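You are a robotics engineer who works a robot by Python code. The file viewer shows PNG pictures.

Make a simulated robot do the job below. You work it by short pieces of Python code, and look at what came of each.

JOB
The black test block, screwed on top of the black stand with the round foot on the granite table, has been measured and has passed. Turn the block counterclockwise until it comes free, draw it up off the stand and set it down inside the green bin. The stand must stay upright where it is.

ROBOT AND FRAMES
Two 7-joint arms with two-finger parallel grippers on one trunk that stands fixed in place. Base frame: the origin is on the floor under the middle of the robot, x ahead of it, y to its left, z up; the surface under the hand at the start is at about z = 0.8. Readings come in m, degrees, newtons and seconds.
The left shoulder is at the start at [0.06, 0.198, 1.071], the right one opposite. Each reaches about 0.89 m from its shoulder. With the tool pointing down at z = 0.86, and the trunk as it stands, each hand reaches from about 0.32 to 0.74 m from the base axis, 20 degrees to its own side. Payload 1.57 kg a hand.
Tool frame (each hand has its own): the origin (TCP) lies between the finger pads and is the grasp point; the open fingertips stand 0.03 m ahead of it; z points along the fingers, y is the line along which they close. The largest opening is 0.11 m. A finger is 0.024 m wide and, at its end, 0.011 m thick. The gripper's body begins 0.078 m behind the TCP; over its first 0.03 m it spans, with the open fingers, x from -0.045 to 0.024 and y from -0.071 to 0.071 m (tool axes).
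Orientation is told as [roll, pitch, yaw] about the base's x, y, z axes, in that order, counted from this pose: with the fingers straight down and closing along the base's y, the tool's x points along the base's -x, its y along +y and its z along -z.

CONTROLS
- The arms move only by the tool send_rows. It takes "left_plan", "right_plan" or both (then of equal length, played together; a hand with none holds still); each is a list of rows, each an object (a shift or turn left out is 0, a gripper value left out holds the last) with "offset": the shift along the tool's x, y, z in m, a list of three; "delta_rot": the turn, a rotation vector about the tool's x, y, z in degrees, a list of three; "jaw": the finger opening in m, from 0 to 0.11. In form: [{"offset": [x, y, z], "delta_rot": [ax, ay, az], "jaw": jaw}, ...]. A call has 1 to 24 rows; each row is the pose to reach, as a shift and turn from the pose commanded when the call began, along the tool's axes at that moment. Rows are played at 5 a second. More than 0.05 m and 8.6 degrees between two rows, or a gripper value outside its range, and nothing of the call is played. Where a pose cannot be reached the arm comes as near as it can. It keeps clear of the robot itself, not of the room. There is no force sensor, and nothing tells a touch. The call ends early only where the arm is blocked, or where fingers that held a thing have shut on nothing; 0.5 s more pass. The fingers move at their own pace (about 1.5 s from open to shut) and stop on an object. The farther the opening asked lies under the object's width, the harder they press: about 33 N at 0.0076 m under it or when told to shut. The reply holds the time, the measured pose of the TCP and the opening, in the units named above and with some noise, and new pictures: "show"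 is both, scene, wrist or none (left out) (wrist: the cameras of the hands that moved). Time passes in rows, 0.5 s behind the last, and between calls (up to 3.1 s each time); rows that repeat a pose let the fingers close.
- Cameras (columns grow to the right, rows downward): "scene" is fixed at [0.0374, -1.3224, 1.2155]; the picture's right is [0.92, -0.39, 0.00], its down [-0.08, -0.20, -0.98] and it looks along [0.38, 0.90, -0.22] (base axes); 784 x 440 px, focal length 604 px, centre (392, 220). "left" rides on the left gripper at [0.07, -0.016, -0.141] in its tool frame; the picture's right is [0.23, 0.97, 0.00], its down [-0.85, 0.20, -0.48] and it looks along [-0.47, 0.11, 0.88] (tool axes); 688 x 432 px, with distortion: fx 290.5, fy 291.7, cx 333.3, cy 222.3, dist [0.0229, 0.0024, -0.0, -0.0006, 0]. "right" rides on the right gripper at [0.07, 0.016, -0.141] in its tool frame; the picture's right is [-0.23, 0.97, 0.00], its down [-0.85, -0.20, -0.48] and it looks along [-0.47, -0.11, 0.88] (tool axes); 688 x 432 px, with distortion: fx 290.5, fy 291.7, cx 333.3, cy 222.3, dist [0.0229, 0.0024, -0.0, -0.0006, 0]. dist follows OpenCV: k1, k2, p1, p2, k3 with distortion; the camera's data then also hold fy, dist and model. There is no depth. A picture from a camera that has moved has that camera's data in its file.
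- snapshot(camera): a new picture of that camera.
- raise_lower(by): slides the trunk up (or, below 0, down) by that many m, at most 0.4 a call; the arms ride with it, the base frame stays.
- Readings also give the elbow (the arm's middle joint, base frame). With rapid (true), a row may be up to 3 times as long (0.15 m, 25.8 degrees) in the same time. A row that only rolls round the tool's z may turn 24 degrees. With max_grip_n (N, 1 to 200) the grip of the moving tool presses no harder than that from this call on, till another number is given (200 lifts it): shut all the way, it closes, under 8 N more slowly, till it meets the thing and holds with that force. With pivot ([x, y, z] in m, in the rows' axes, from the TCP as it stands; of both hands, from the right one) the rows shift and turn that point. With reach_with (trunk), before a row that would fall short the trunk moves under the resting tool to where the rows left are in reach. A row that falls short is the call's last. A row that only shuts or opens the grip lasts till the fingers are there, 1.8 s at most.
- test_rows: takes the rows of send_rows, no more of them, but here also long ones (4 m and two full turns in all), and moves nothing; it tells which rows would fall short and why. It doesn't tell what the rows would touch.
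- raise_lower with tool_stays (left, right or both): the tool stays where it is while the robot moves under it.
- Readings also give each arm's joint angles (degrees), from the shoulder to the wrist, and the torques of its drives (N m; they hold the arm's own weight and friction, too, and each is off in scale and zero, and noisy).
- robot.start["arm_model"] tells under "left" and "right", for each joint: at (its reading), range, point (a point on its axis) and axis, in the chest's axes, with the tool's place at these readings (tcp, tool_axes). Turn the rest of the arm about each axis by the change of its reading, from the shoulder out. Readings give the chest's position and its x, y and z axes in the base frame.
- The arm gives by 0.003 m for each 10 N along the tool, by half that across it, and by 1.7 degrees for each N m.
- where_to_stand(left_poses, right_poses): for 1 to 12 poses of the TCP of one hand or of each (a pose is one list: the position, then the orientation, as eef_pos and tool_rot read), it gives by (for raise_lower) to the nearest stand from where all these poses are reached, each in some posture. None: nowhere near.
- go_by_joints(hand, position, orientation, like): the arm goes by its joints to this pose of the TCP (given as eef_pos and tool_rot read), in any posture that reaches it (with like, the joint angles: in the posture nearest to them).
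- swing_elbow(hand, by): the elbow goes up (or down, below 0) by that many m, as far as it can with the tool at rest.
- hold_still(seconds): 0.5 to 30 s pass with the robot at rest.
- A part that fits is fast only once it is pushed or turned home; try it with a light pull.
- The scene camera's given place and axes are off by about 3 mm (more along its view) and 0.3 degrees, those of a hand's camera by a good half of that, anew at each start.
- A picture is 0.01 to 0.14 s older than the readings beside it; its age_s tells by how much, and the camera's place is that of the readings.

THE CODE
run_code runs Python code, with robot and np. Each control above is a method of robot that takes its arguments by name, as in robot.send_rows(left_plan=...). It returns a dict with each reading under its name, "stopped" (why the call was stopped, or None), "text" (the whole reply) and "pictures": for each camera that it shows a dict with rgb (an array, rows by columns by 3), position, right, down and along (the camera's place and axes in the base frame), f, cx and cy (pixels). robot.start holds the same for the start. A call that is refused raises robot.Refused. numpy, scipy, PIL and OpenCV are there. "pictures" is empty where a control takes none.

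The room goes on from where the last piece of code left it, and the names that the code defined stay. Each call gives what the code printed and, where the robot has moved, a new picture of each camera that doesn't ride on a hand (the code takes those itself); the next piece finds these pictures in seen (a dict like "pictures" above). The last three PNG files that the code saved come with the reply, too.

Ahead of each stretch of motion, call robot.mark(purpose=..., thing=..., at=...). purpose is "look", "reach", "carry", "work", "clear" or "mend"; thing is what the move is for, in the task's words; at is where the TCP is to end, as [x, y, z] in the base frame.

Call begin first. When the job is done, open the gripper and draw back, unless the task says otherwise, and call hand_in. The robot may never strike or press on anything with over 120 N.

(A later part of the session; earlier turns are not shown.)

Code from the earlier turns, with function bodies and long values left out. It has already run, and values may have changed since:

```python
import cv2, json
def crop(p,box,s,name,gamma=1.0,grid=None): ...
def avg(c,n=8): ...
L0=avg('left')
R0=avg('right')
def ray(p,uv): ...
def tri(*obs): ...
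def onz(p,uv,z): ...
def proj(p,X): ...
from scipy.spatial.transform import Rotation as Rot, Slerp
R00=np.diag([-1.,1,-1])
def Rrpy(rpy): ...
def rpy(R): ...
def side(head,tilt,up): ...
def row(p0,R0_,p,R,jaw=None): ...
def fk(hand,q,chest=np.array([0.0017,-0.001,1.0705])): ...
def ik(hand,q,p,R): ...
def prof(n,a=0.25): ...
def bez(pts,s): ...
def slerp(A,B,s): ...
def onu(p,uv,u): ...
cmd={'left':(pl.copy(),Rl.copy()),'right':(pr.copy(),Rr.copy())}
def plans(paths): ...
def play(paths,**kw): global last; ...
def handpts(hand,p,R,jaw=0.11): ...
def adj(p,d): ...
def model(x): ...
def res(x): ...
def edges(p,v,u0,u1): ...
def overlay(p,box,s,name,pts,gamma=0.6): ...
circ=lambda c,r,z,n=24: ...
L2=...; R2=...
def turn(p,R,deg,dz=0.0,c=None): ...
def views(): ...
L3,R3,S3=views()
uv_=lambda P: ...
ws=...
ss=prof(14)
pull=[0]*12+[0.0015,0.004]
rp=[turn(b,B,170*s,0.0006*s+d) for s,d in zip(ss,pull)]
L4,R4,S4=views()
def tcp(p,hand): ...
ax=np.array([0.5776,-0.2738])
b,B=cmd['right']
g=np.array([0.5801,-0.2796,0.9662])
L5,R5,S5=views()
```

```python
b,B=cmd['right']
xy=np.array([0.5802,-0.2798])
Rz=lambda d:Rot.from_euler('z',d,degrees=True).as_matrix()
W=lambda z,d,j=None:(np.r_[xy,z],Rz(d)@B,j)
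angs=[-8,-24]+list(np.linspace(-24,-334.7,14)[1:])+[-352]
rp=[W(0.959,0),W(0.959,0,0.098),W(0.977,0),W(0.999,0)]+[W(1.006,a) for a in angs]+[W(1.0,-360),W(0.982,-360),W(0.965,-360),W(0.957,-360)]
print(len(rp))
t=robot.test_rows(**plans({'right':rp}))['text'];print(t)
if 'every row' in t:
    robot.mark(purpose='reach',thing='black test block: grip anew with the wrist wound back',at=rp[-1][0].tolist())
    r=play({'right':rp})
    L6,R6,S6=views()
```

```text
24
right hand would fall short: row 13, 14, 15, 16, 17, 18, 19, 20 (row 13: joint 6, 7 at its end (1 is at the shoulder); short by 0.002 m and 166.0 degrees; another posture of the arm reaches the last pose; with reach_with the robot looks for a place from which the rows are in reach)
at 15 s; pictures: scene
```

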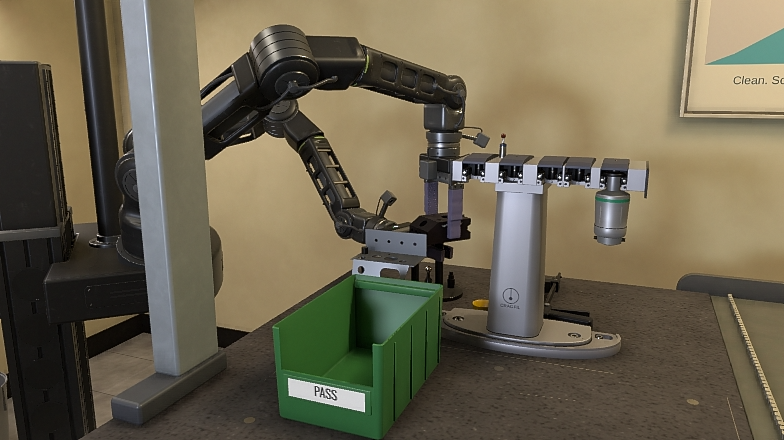

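```python
def plans(paths):
    out={}
    for h,ws in paths.items():
        rows=[row(*cmd[h],*w) for w in ws];prev=0
        for q in rows:
            d=q['delta_rot']
            if abs(d[0])<1e-4 and abs(d[1])<1e-4:
                z=d[2]+360*round((prev-d[2])/360);q['delta_rot']=[0,0,z];prev=z
        out[h+'_plan']=rows
    return out
print([round(q['delta_rot'][2]) for q in plans({'right':rp})['right_plan']])
t=robot.test_rows(**plans({'right':rp}))['text'];print(t)
if 'every row' in t:
    robot.mark(purpose='reach',thing='black test block: grip anew with the wrist wound back',at=rp[-1][0].tolist())
    r=play({'right':rp})
    L6,R6,S6=views()
```

```text
[0, 0, 0, 0, 8, 24, 48, 72, 96, 120, 144, 167, 191, 215, 239, 263, 287, 311, 335, 352, 360, 360, 360, 360]
every row is in reach
t: 21.0
left_eef_pos: [0.5742, -0.2668, 0.8898]
left_tool_rot: [1.2, 85.2, 116.1]
left_opening: 0.0166
left_joint angles: [-9.0, 71.9, 17.0, 90.9, 126.0, 43.6, -4.2]
left_joint torques: [-4.91, -17.59, 4.84, -5.03, 0.4, 1.06, 0.16]
left_elbow: [0.355, 0.1633, 1.1478]
right_eef_pos: [0.5817, -0.2794, 0.9556]
right_tool_rot: [-0.3, 0.0, -175.0]
right_opening: 0.0984
right_joint angles: [-17.5, 35.6, -31.1, 79.6, -2.4, 65.9, 167.8]
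right_joint torques: [-5.25, -14.62, 0.7, -7.44, -0.1, -0.08, -0.09]
right_elbow: [0.257, -0.237, 1.3031]
right joints allow a turn about the tool's z of: [30.0, -360.0]
trunk travel left (down, up): [-0.519, 0.071]
chest position: [0.0026, -0.0015, 1.069]
chest axes: [[1.0, 0.0, -0.0022], [0.0, 1.0, 0.0009], [0.0022, -0.0009, 1.0]]
right cmd [ 0.5802 -0.2798  0.957 ] [   0.     0.  -175.2]
at 21 s; pictures: scene, a.png, b.png, c.png
```

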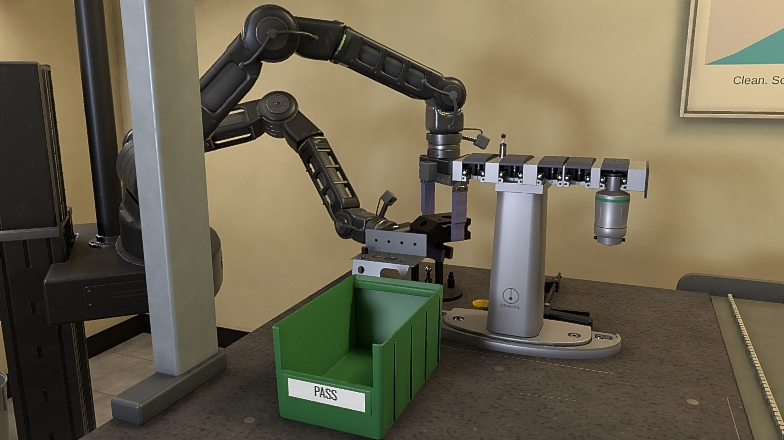

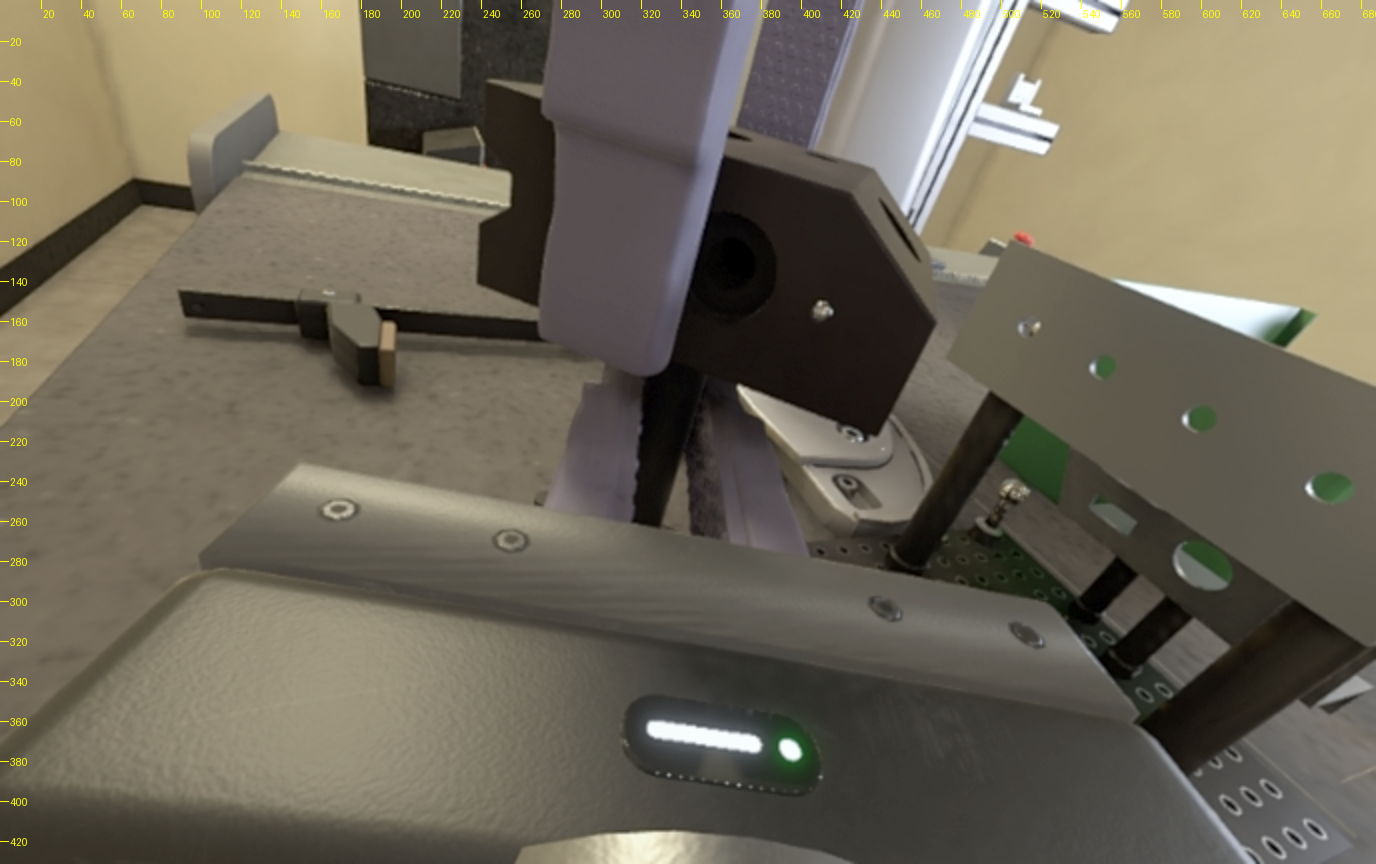

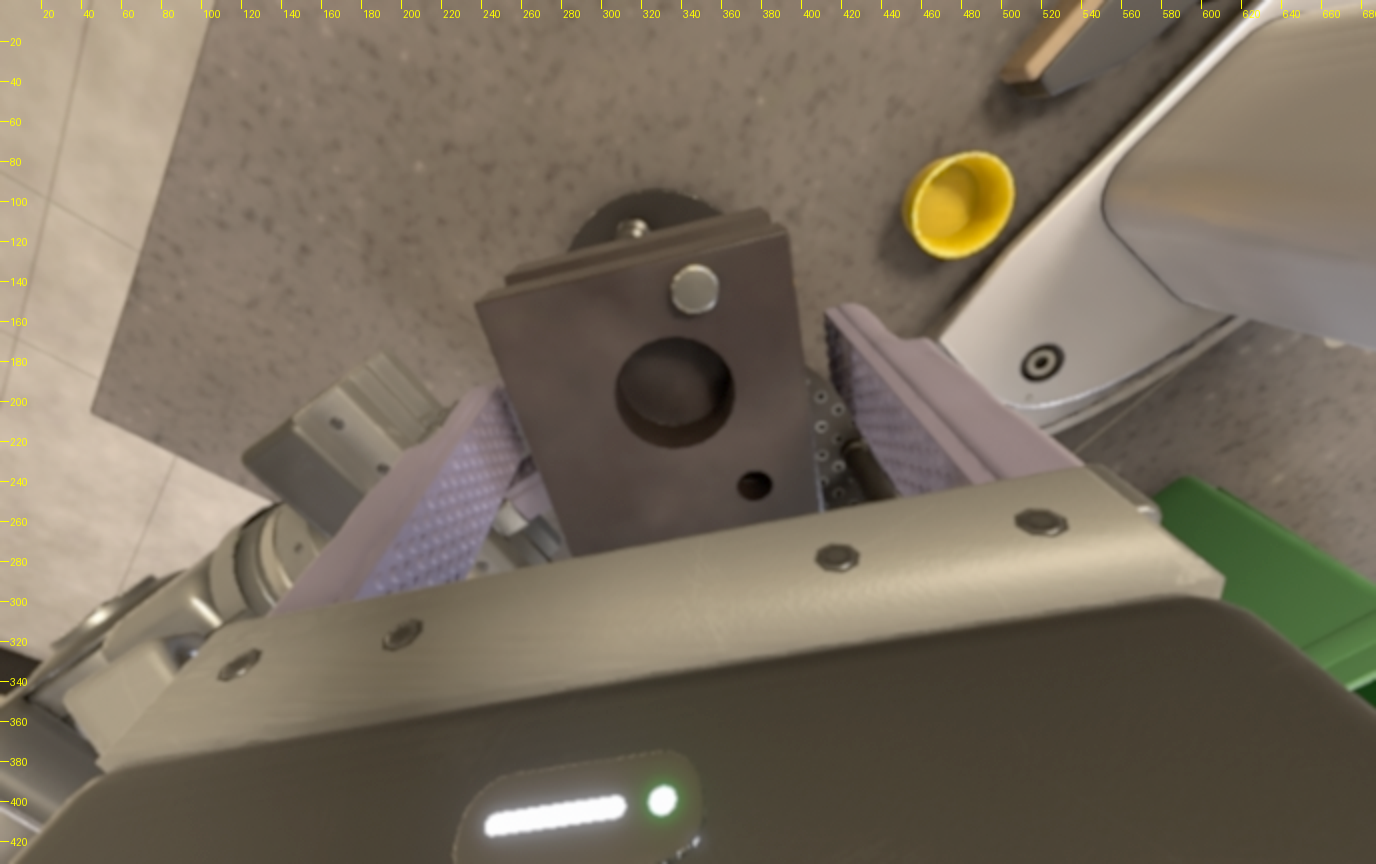

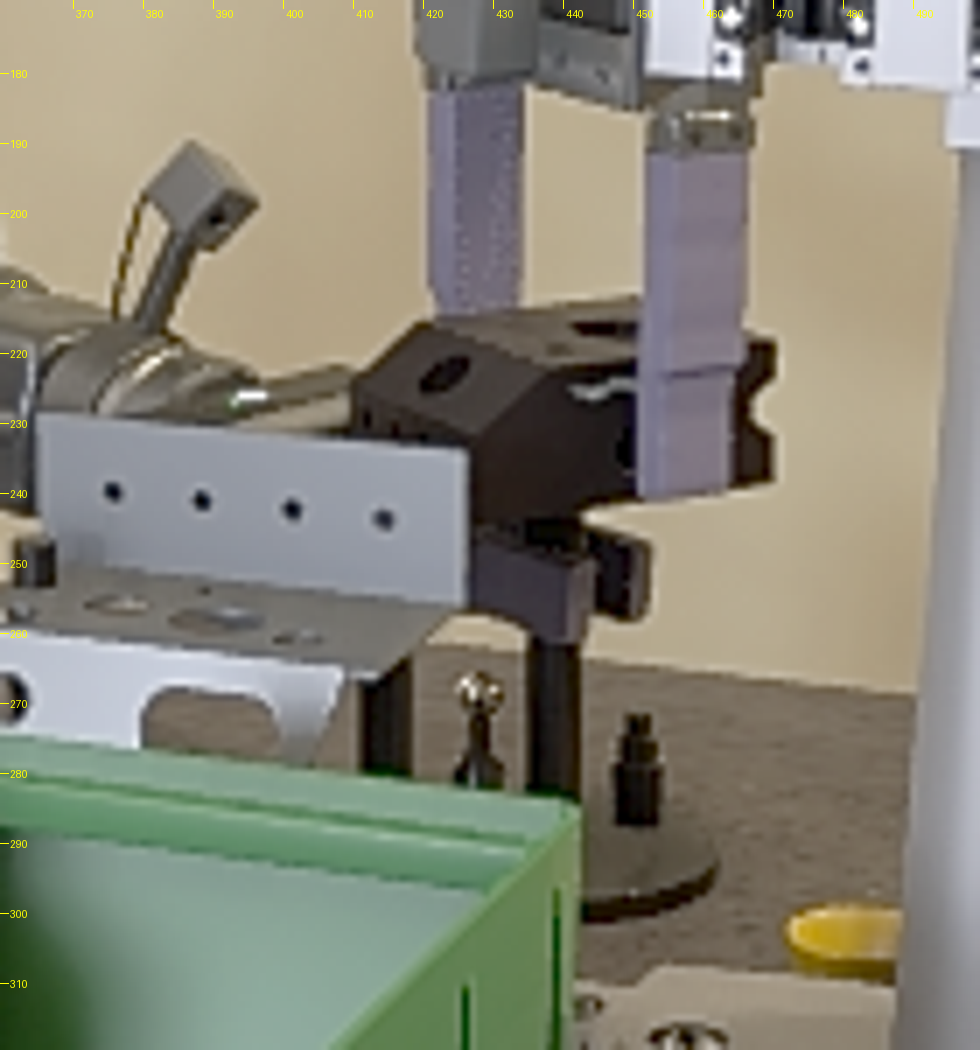

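```python
cmd['right']=(np.array([0.5812,-0.2795,0.956]),cmd['right'][1])
ax=np.array([0.5778,-0.2739])
b,B=cmd['right']
ss=prof(14)
pull=[0]*11+[0.002,0.004,0.006]
rp=[(b,B,0.0)]+[turn(b,B,180*s,0.0007*s+d) for s,d in zip(ss,pull)]
t=robot.test_rows(**plans({'right':rp}))['text'];print(t)
if 'every row' in t:
    robot.mark(purpose='work',thing='black test block: turn counterclockwise, light pull at the end',at=rp[-1][0].tolist())
    r=play({'right':rp})
    L7,R7,S7=views()
    print([tcp(p,'left') for p in (L6,L7)]);print([tcp(p,'right') for p in (R6,R7)])
```

```text
every row is in reach
Traceback (most recent call last):
  File "code18", line 11, in <module>
    r=play({'right':rp})
  File "code7", line 8, in play
    r=robot.send_rows(**plans(paths),**kw); last=r
Refused: row 13 steps farther than a row can; nothing moved
at 21 s; pictures: scene
```

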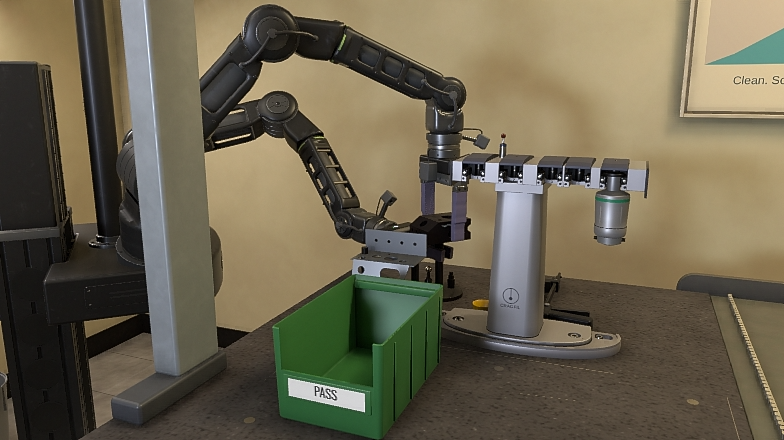

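```python
ss=prof(15)
pull=[0]*10+[0.0005,0.001,0.002,0.0034,0.006]
rp=[(b,B,0.0)]+[turn(b,B,180*s,0.0007*s+d) for s,d in zip(ss,pull)]
robot.mark(purpose='work',thing='black test block: turn counterclockwise, light pull at the end',at=rp[-1][0].tolist())
r=play({'right':rp})
L7,R7,S7=views()
print([tcp(p,'left') for p in (L6,L7)]);print([tcp(p,'right') for p in (R6,R7)])
```

```text
t: 25.2
left_eef_pos: [0.574, -0.2652, 0.8907]
left_tool_rot: [2.5, 85.3, 117.3]
left_opening: 0.0166
left_joint angles: [-9.0, 71.6, 17.0, 91.3, 126.3, 43.6, -4.3]
left_joint torques: [-5.01, -15.42, 4.53, -3.72, 0.19, 0.61, 0.04]
left_elbow: [0.3571, 0.1656, 1.1482]
right_eef_pos: [0.5751, -0.2673, 0.9578]
right_tool_rot: [0.0, 0.1, 4.9]
right_opening: 0.0722
right_joint angles: [4.6, 31.1, 3.5, 82.0, -23.8, 68.2, 2.8]
right_joint torques: [-8.41, -24.47, 5.53, -11.9, 0.14, 0.5, -0.01]
right_elbow: [0.2476, -0.2911, 1.2946]
right joints allow a turn about the tool's z of: [210.0, -190.0]
trunk travel left (down, up): [-0.519, 0.071]
chest position: [0.0029, -0.0023, 1.0708]
chest axes: [[1.0, 0.0001, -0.0032], [-0.0001, 1.0, 0.0013], [0.0032, -0.0013, 1.0]]
right cmd [ 0.5744 -0.2683  0.9627] [0.  0.  4.8]
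[array([ 0.5743, -0.2641,  0.8872]), array([ 0.5759, -0.264 ,  0.8899])]
[array([ 0.5813, -0.2804,  0.9546]), array([ 0.5758, -0.2684,  0.9561])]
at 25 s; pictures: scene, a.png, b.png, c.png
```

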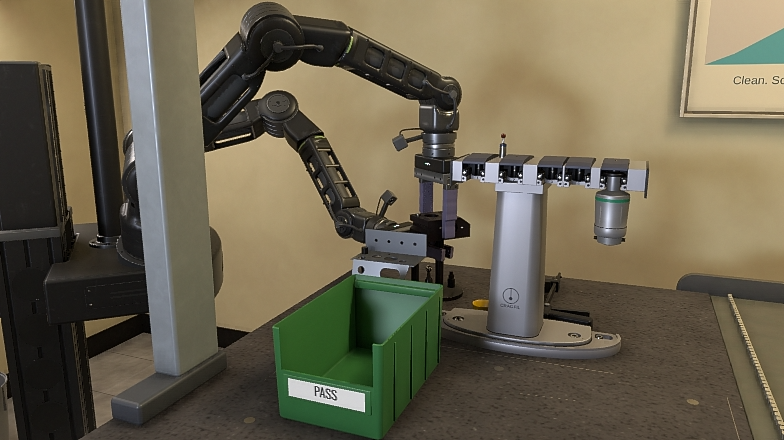

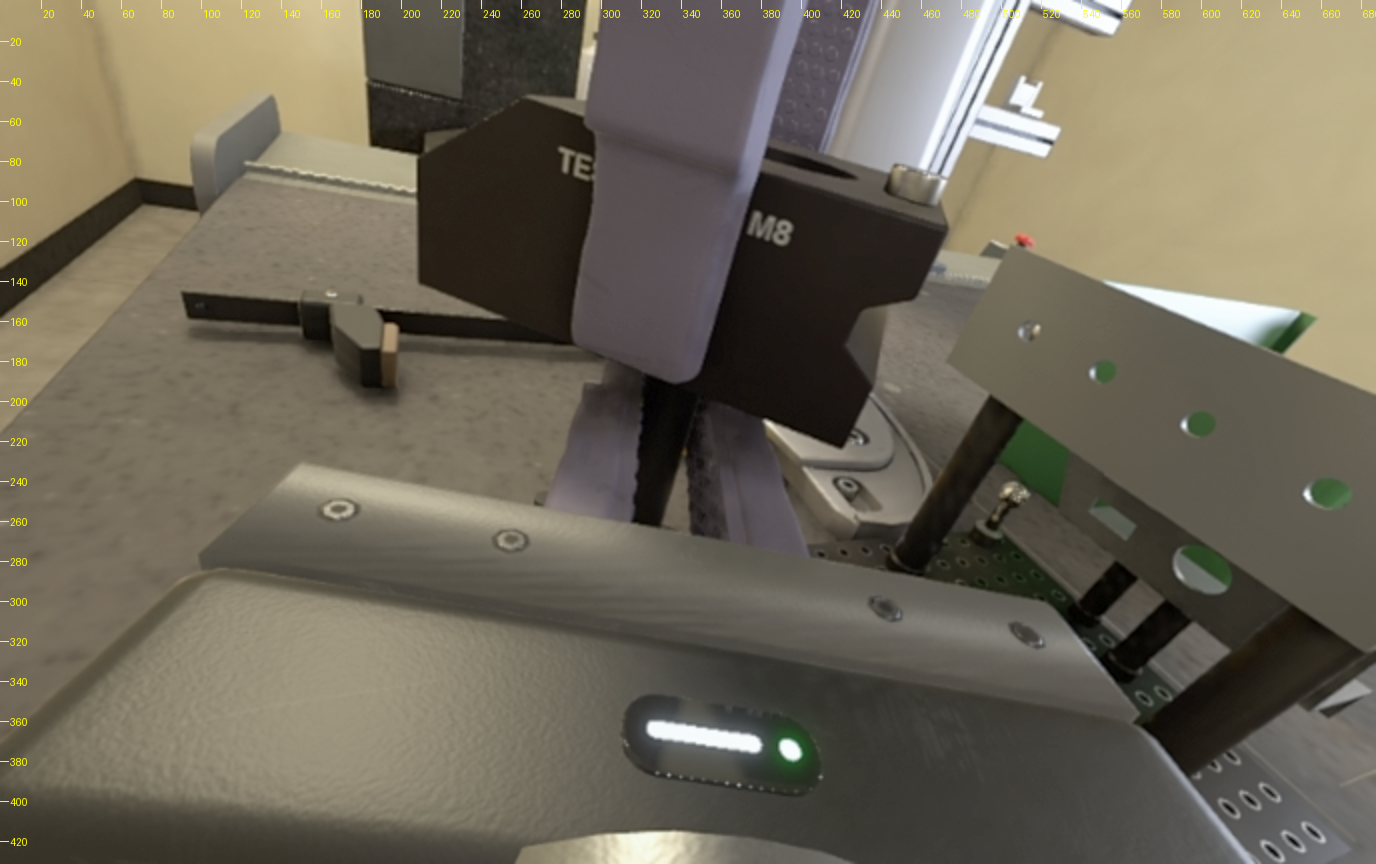

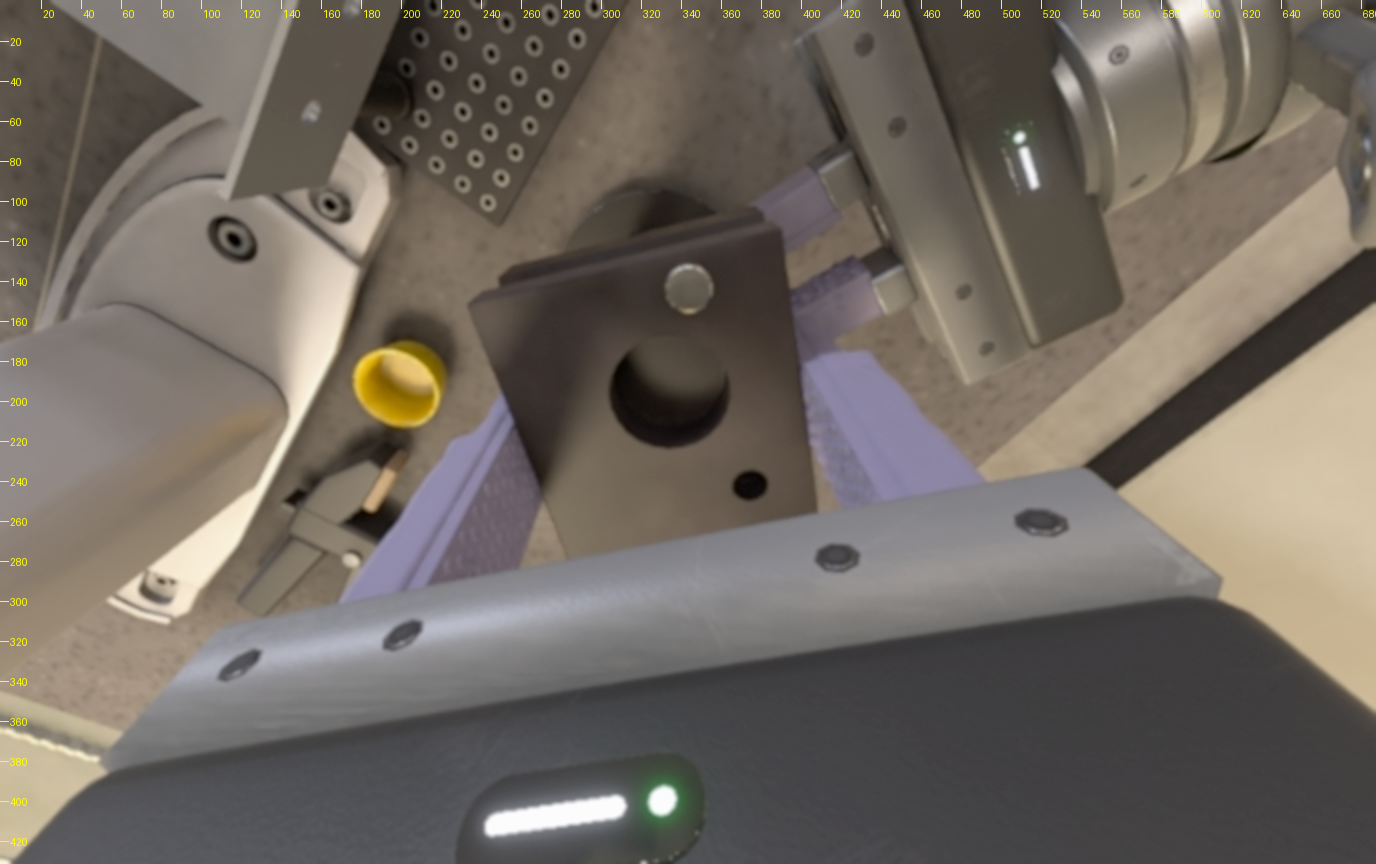

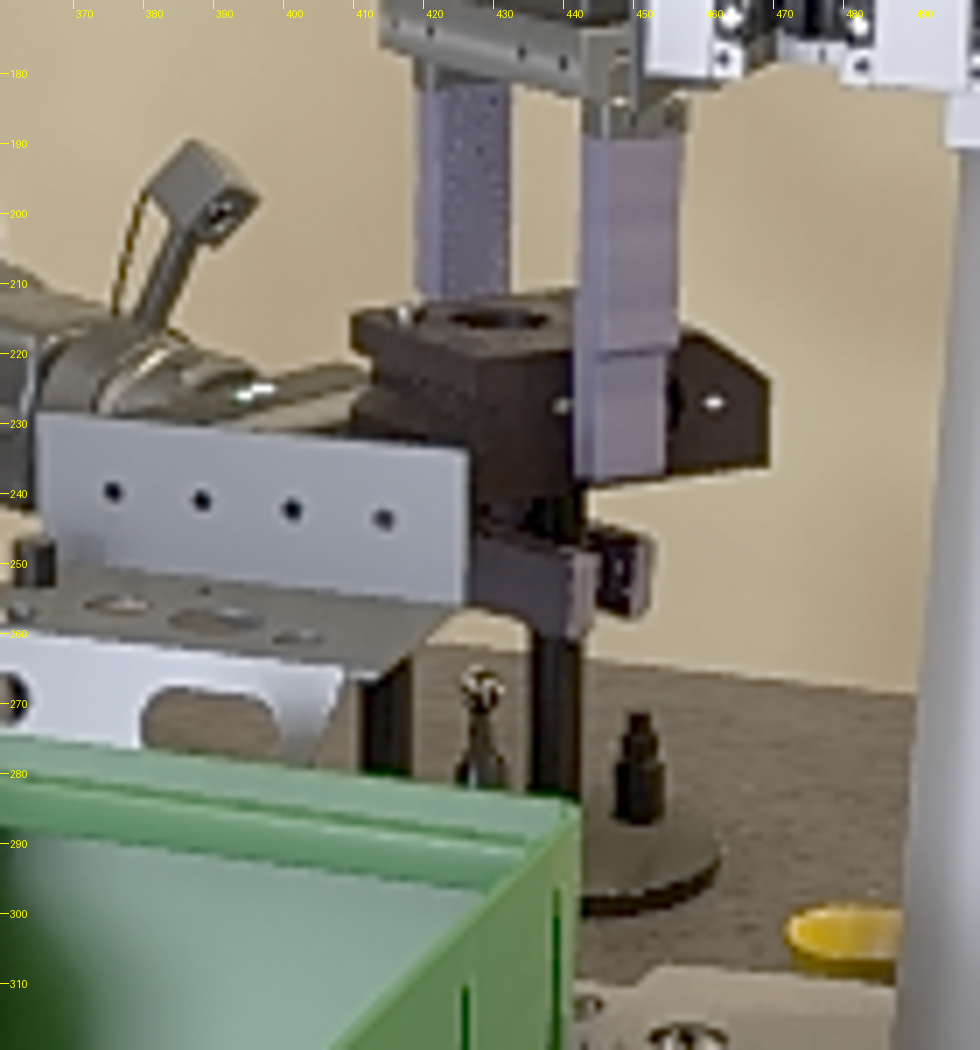

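```python
b,B=cmd['right']
ax=np.array([0.5777,-0.2739])
ss=prof(15)
pull=[-0.002,-0.003]+[-0.003]*10+[-0.0023,-0.0012,0.0]
rp=[turn(b,B,180*s,0.0007*s+d) for s,d in zip(ss,pull)]
t=robot.test_rows(**plans({'right':rp}))['text'];print(t)
if 'every row' in t:
    robot.mark(purpose='work',thing='black test block: turn counterclockwise, light pull at the end',at=rp[-1][0].tolist())
    r=play({'right':rp})
    L8,R8,S8=views()
    print([tcp(p,'left') for p in (L6,L7,L8)]);print([tcp(p,'right') for p in (R6,R7,R8)])
```

```text
every row is in reach
t: 28.5
left_eef_pos: [0.5735, -0.2654, 0.8907]
left_tool_rot: [2.9, 85.4, 117.6]
left_opening: 0.0166
left_joint angles: [-8.9, 71.8, 17.0, 91.2, 126.1, 43.9, -4.4]
left_joint torques: [-5.26, -14.81, 4.05, -3.55, 0.12, 0.14, 0.07]
left_elbow: [0.3571, 0.1656, 1.1482]
right_eef_pos: [0.5802, -0.2804, 0.9577]
right_tool_rot: [0.2, 0.1, -175.2]
right_opening: 0.0722
right_joint angles: [25.7, 35.6, 33.5, 80.1, -40.9, 74.5, -168.8]
right_joint torques: [-8.16, -25.03, 9.47, -10.14, 0.35, 0.23, -0.02]
right_elbow: [0.2534, -0.3438, 1.265]
right joints allow a turn about the tool's z of: [360.0, 0.0]
trunk travel left (down, up): [-0.519, 0.071]
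chest position: [0.0036, -0.0008, 1.071]
chest axes: [[1.0, 0.0, -0.0032], [0.0, 1.0, 0.0014], [0.0032, -0.0014, 1.0]]
right cmd [ 0.581  -0.2795  0.9634] [   0.     0.  -175.2]
[array([ 0.5743, -0.2641,  0.8872]), array([ 0.5759, -0.264 ,  0.8899]), array([ 0.5754, -0.2646,  0.8898])]
[array([ 0.5813, -0.2804,  0.9546]), array([ 0.5758, -0.2684,  0.9561]), array([ 0.5813, -0.2813,  0.9572])]
at 29 s; pictures: scene, a.png, b.png, c.png
```

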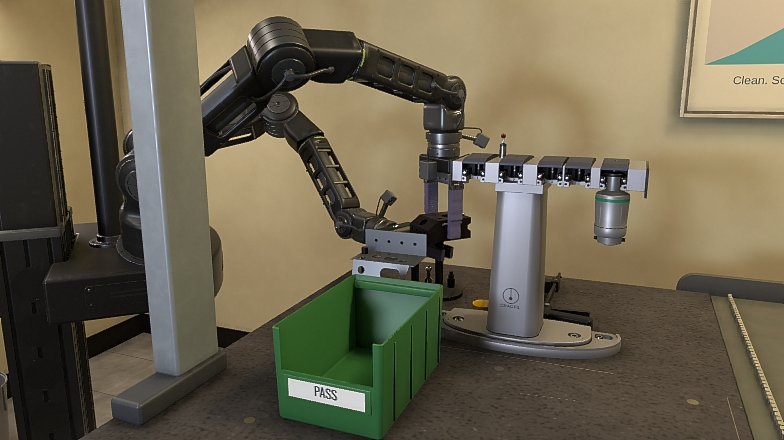

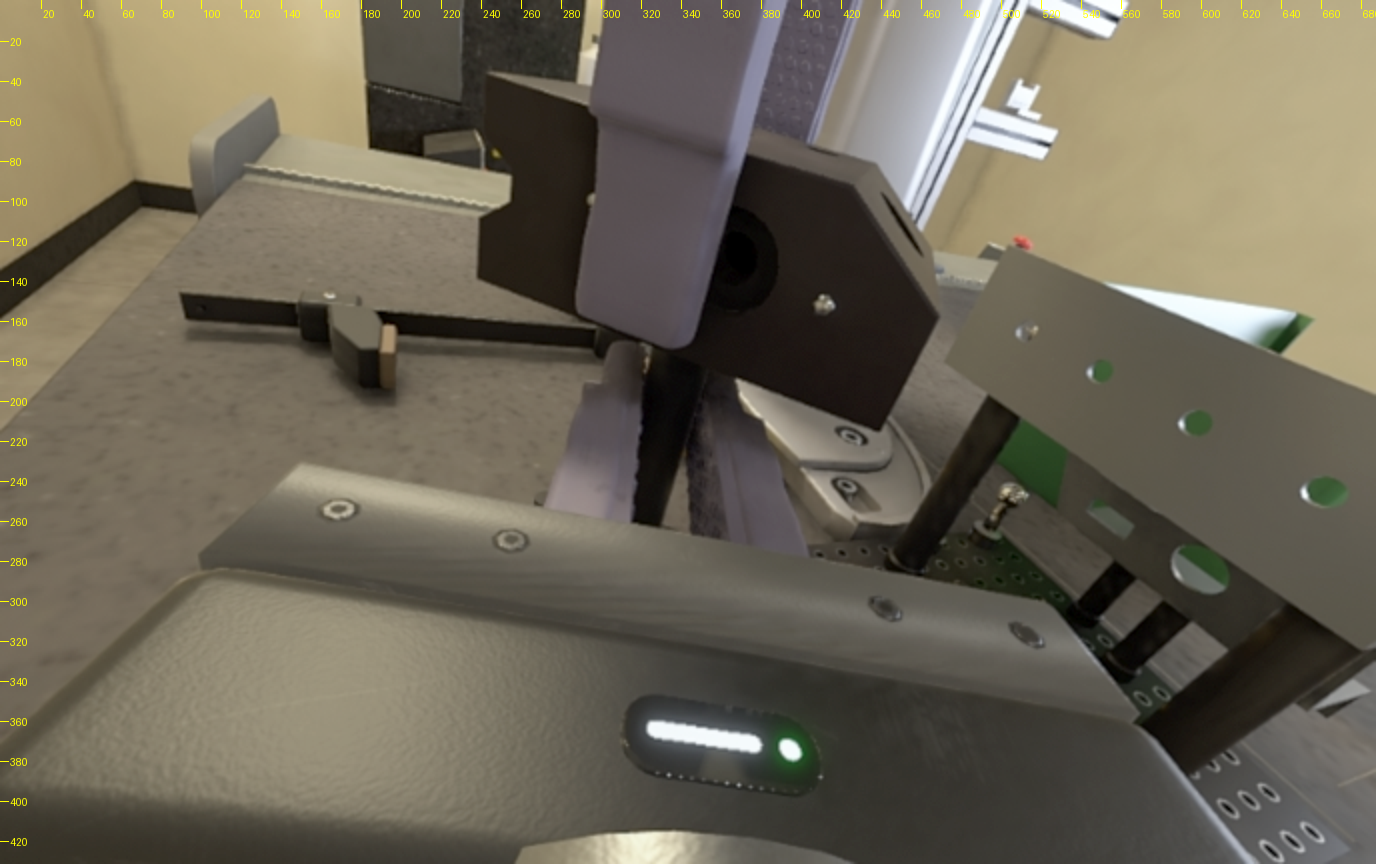

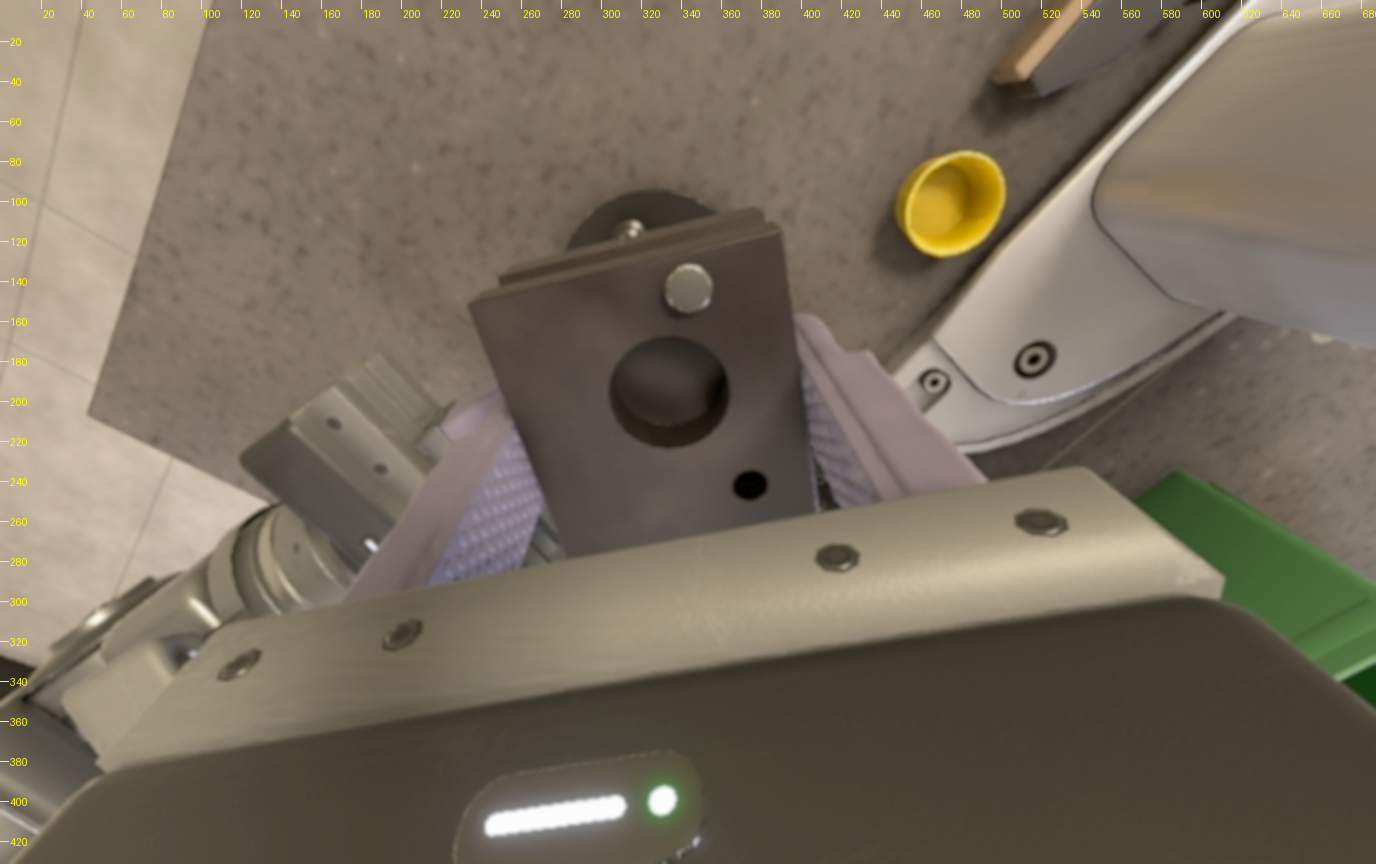

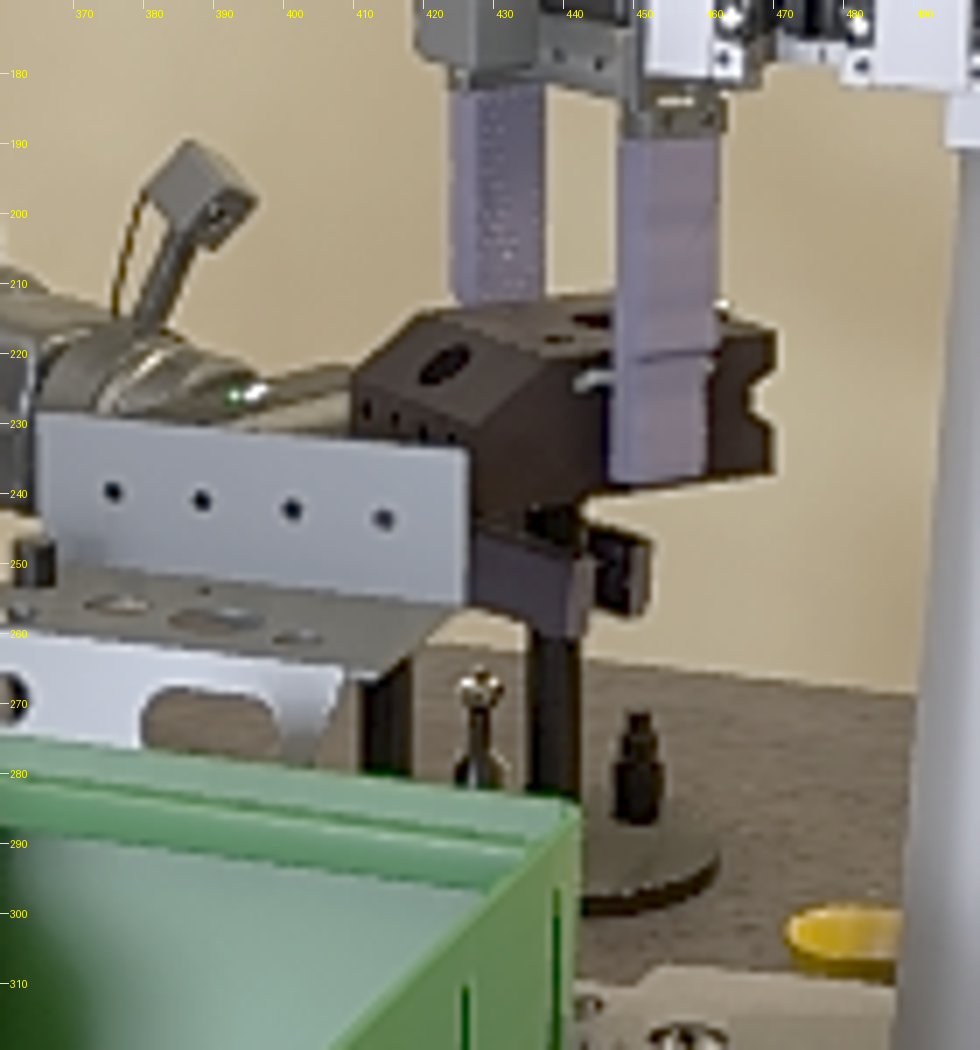

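```python
def regrip(xy,zrel,zg):
    b,B=cmd['right']
    W=lambda z,d,j=None:(np.r_[xy,z],Rz(d)@B,j)
    rp=[W(zrel,0),W(zrel,0,0.098),W(zg+0.02,0),W(zg+0.042,0)]+[W(zg+0.049,a) for a in angs]+[W(zg+0.043,-360),W(zg+0.025,-360),W(zg+0.008,-360),W(zg,-360)]
    t=robot.test_rows(**plans({'right':rp}))['text'];print(t);assert 'every row' in t
    robot.mark(purpose='reach',thing='black test block: grip anew with the wrist wound back',at=rp[-1][0].tolist())
    return play({'right':rp})
def half(close,deg=180):
    b,B=cmd['right'];ss=prof(15)
    pull=[0]*10+[0.0005,0.001,0.002,0.0034,0.006] if close else [-0.002,-0.003]+[-0.003]*10+[-0.0023,-0.0012,0.0]
    rp=([(b,B,0.0)] if close else [])+[turn(b,B,deg*s,0.00125*deg/360*s+d) for s,d in zip(ss,pull)]
    t=robot.test_rows(**plans({'right':rp}))['text'];print(t);assert 'every row' in t
    robot.mark(purpose='work',thing='black test block: turn counterclockwise, light pull at the end',at=rp[-1][0].tolist())
    return play({'right':rp})
r=regrip(np.array([0.581,-0.2799]),0.958,0.958)
assert not r['stopped'] and np.linalg.norm(np.array(r['right_eef_pos'])-cmd['right'][0])<0.002
L9,R9=avg('left'),avg('right')
r=half(True)
L10,R10,S10=views()
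print([tcp(p,'left') for p in (L9,L10)]);print([tcp(p,'right') for p in (R9,R10)])
```

```text
every row is in reach
t: 34.4
left_eef_pos: [0.5737, -0.2646, 0.889]
left_tool_rot: [1.2, 85.2, 116.0]
left_opening: 0.0166
left_joint angles: [-9.0, 71.9, 16.9, 90.9, 126.0, 43.6, -4.2]
left_joint torques: [-5.94, -16.41, 5.82, -4.23, -0.09, 1.29, 0.13]
left_elbow: [0.3577, 0.1661, 1.1491]
right_eef_pos: [0.5797, -0.2799, 0.9582]
right_tool_rot: [-0.1, 0.3, -175.2]
right_opening: 0.098
right_joint angles: [-15.4, 34.0, -27.3, 80.3, -5.4, 65.8, 169.8]
right_joint torques: [-4.95, -13.9, 1.05, -8.17, 0.01, -0.01, -0.1]
right_elbow: [0.2551, -0.2442, 1.3069]
right joints allow a turn about the tool's z of: [30.0, -360.0]
trunk travel left (down, up): [-0.519, 0.071]
chest position: [0.0023, -0.0009, 1.0699]
chest axes: [[1.0, 0.0, -0.0023], [0.0, 1.0, 0.0008], [0.0023, -0.0008, 1.0]]
right cmd [ 0.581  -0.2799  0.958 ] [   0.     0.  -175.2]
every row is in reach
t: 38.7
left_eef_pos: [0.5721, -0.266, 0.8895]
left_tool_rot: [0.8, 85.1, 115.2]
left_opening: 0.0166
left_joint angles: [-9.0, 71.8, 16.9, 91.3, 126.1, 43.7, -4.5]
left_joint torques: [-5.02, -16.46, 5.1, -4.95, 0.6, 1.24, 0.07]
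left_elbow: [0.3567, 0.1652, 1.1496]
right_eef_pos: [0.5736, -0.2695, 0.9594]
right_tool_rot: [0.0, -0.2, 5.5]
right_opening: 0.0719
right_joint angles: [6.9, 30.6, 6.7, 82.5, -25.4, 68.3, 3.1]
right_joint torques: [-6.88, -20.71, 5.01, -9.2, 0.02, 1.13, -0.03]
right_elbow: [0.2443, -0.2998, 1.2961]
right joints allow a turn about the tool's z of: [210.0, -190.0]
trunk travel left (down, up): [-0.519, 0.071]
chest position: [0.0033, -0.0019, 1.0701]
chest axes: [[1.0, 0.0, -0.003], [0.0, 1.0, 0.0012], [0.003, -0.0012, 1.0]]
right cmd [ 0.5744 -0.2679  0.9646] [0.  0.  4.8]
[array([ 0.5749, -0.2637,  0.8884]), array([ 0.5754, -0.2634,  0.8878])]
[array([ 0.5793, -0.2807,  0.9573]), array([ 0.5749, -0.2685,  0.9581])]
at 39 s; pictures: scene, a.png, b.png, c.png
```

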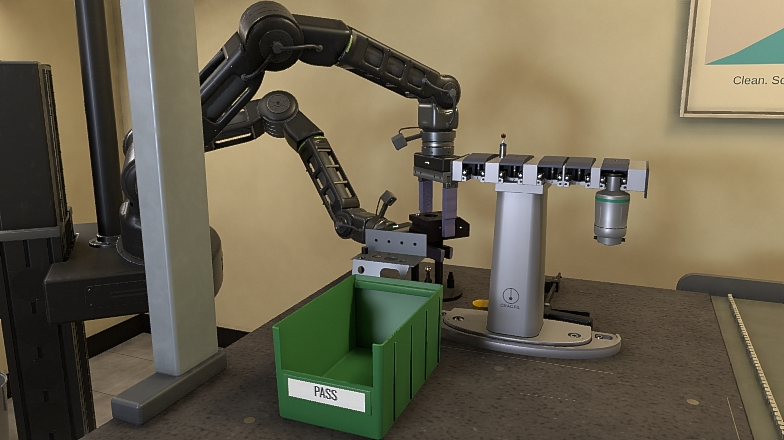

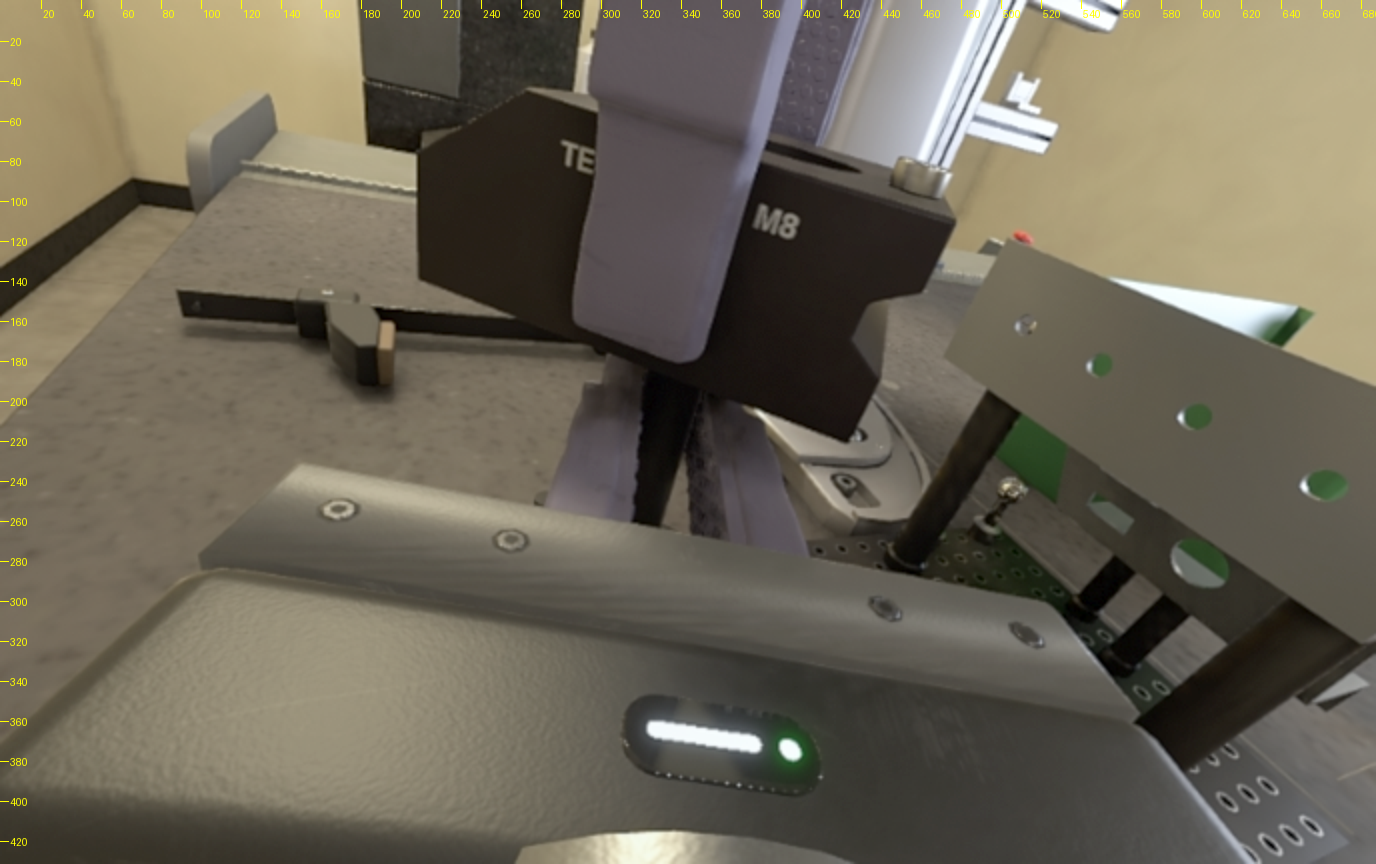

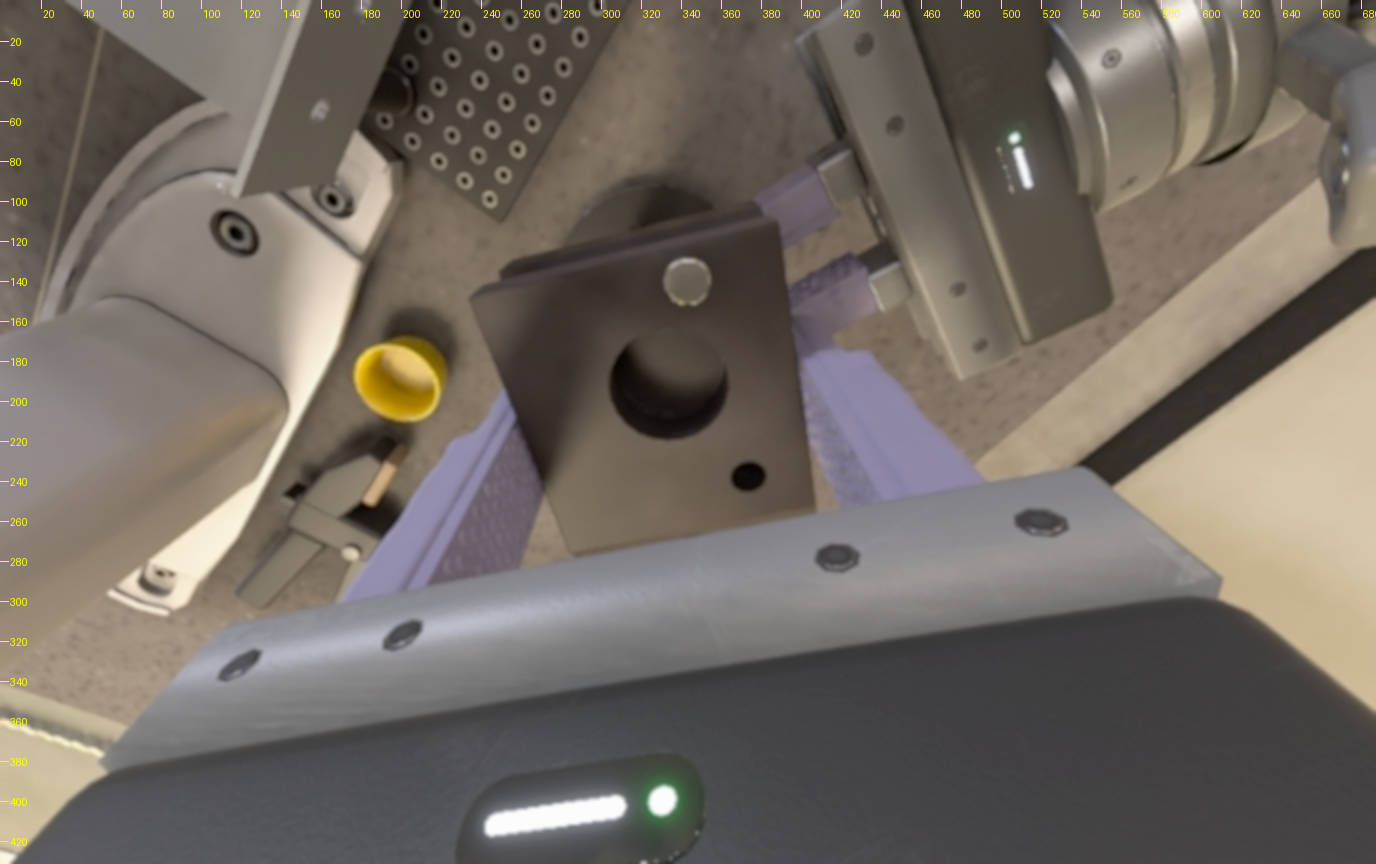

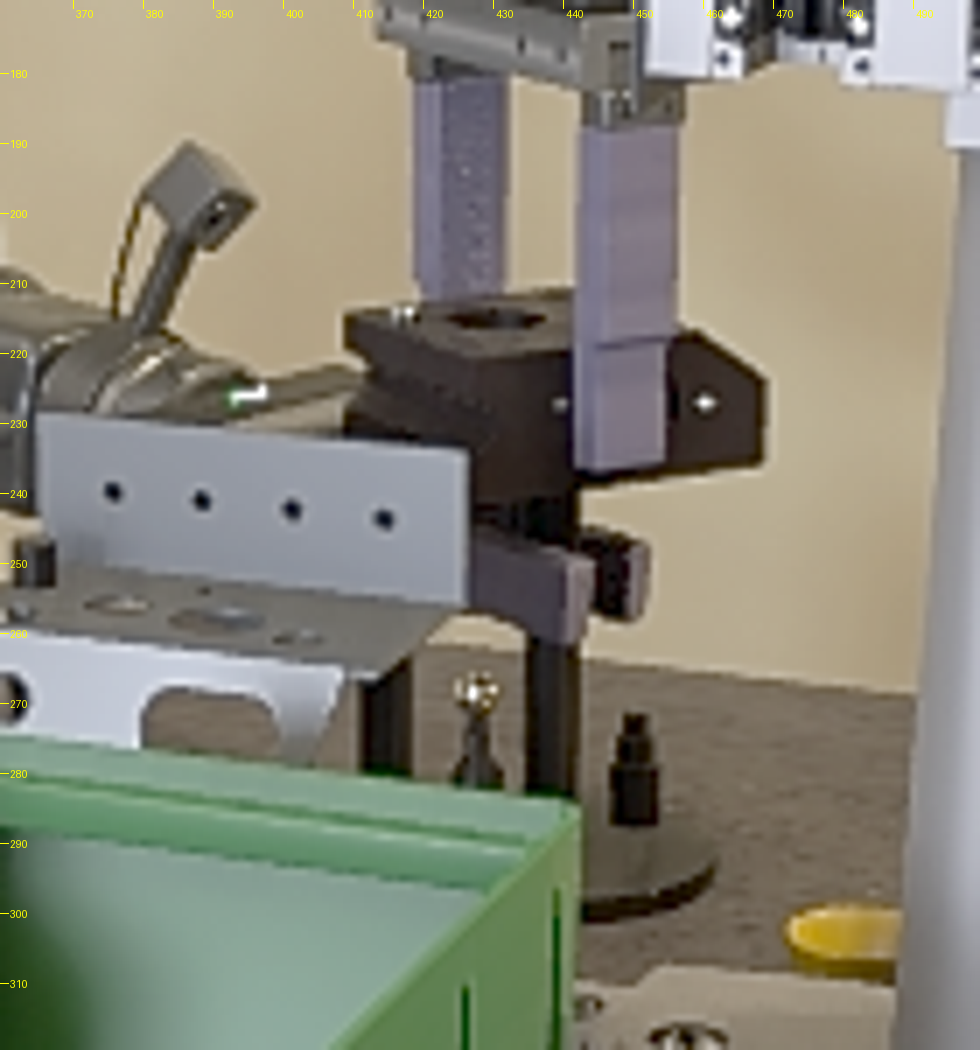

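```python
def flow(a,b,pts,w=21):
    A=cv2.cvtColor(a['rgb'],cv2.COLOR_RGB2GRAY);B_=cv2.cvtColor(b['rgb'],cv2.COLOR_RGB2GRAY)
    p=np.array(pts,np.float32).reshape(-1,1,2)
    q,s,e=cv2.calcOpticalFlowPyrLK(A,B_,p,None,winSize=(w,w),maxLevel=1)
    return (q-p)[:,0].round(2).tolist()
pts=[(263,48),(209,141),(287,81),(385,115),(473,113),(457,150),(422,222),(458,91)]
print('7->10',flow(L7,L10,pts,15))
pts=[(411,155),(238,141),(243,40),(438,84),(467,161),(437,217)]
print('5->8',flow(L5,L8,pts,15));print('6->9',flow(L6,L9,pts,15))
crop(L7,(190,30,500,270),4,'a.png',0.5,10);crop(L10,(190,30,500,270),4,'b.png',0.5,10)
```

```text
7->10 [[0.05000000074505806, -3.869999885559082], [-0.07000000029802322, -1.899999976158142], [1.6100000143051147, -3.309999942779541], [3.109999895095825, -3.299999952316284], [3.25, -3.690000057220459], [3.0199999809265137, -2.940000057220459], [3.1600000858306885, -2.559999942779541], [1.7899999618530273, -3.759999990463257]]
5->8 [[1.2000000476837158, -3.259999990463257], [0.15000000596046448, -2.680000066757202], [0.17000000178813934, -3.9200000762939453], [1.1799999475479126, -2.309999942779541], [1.7100000381469727, -2.9800000190734863], [1.809999942779541, -3.0999999046325684]]
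6->9 [[1.0099999904632568, -2.9800000190734863], [0.14000000059604645, -2.6700000762939453], [0.6100000143051147, -3.6600000858306885], [0.9300000071525574, -2.549999952316284], [1.559999942779541, -2.9000000953674316], [0.2199999988079071, -1.4700000286102295]]
at 39 s; pictures: a.png, b.png
```

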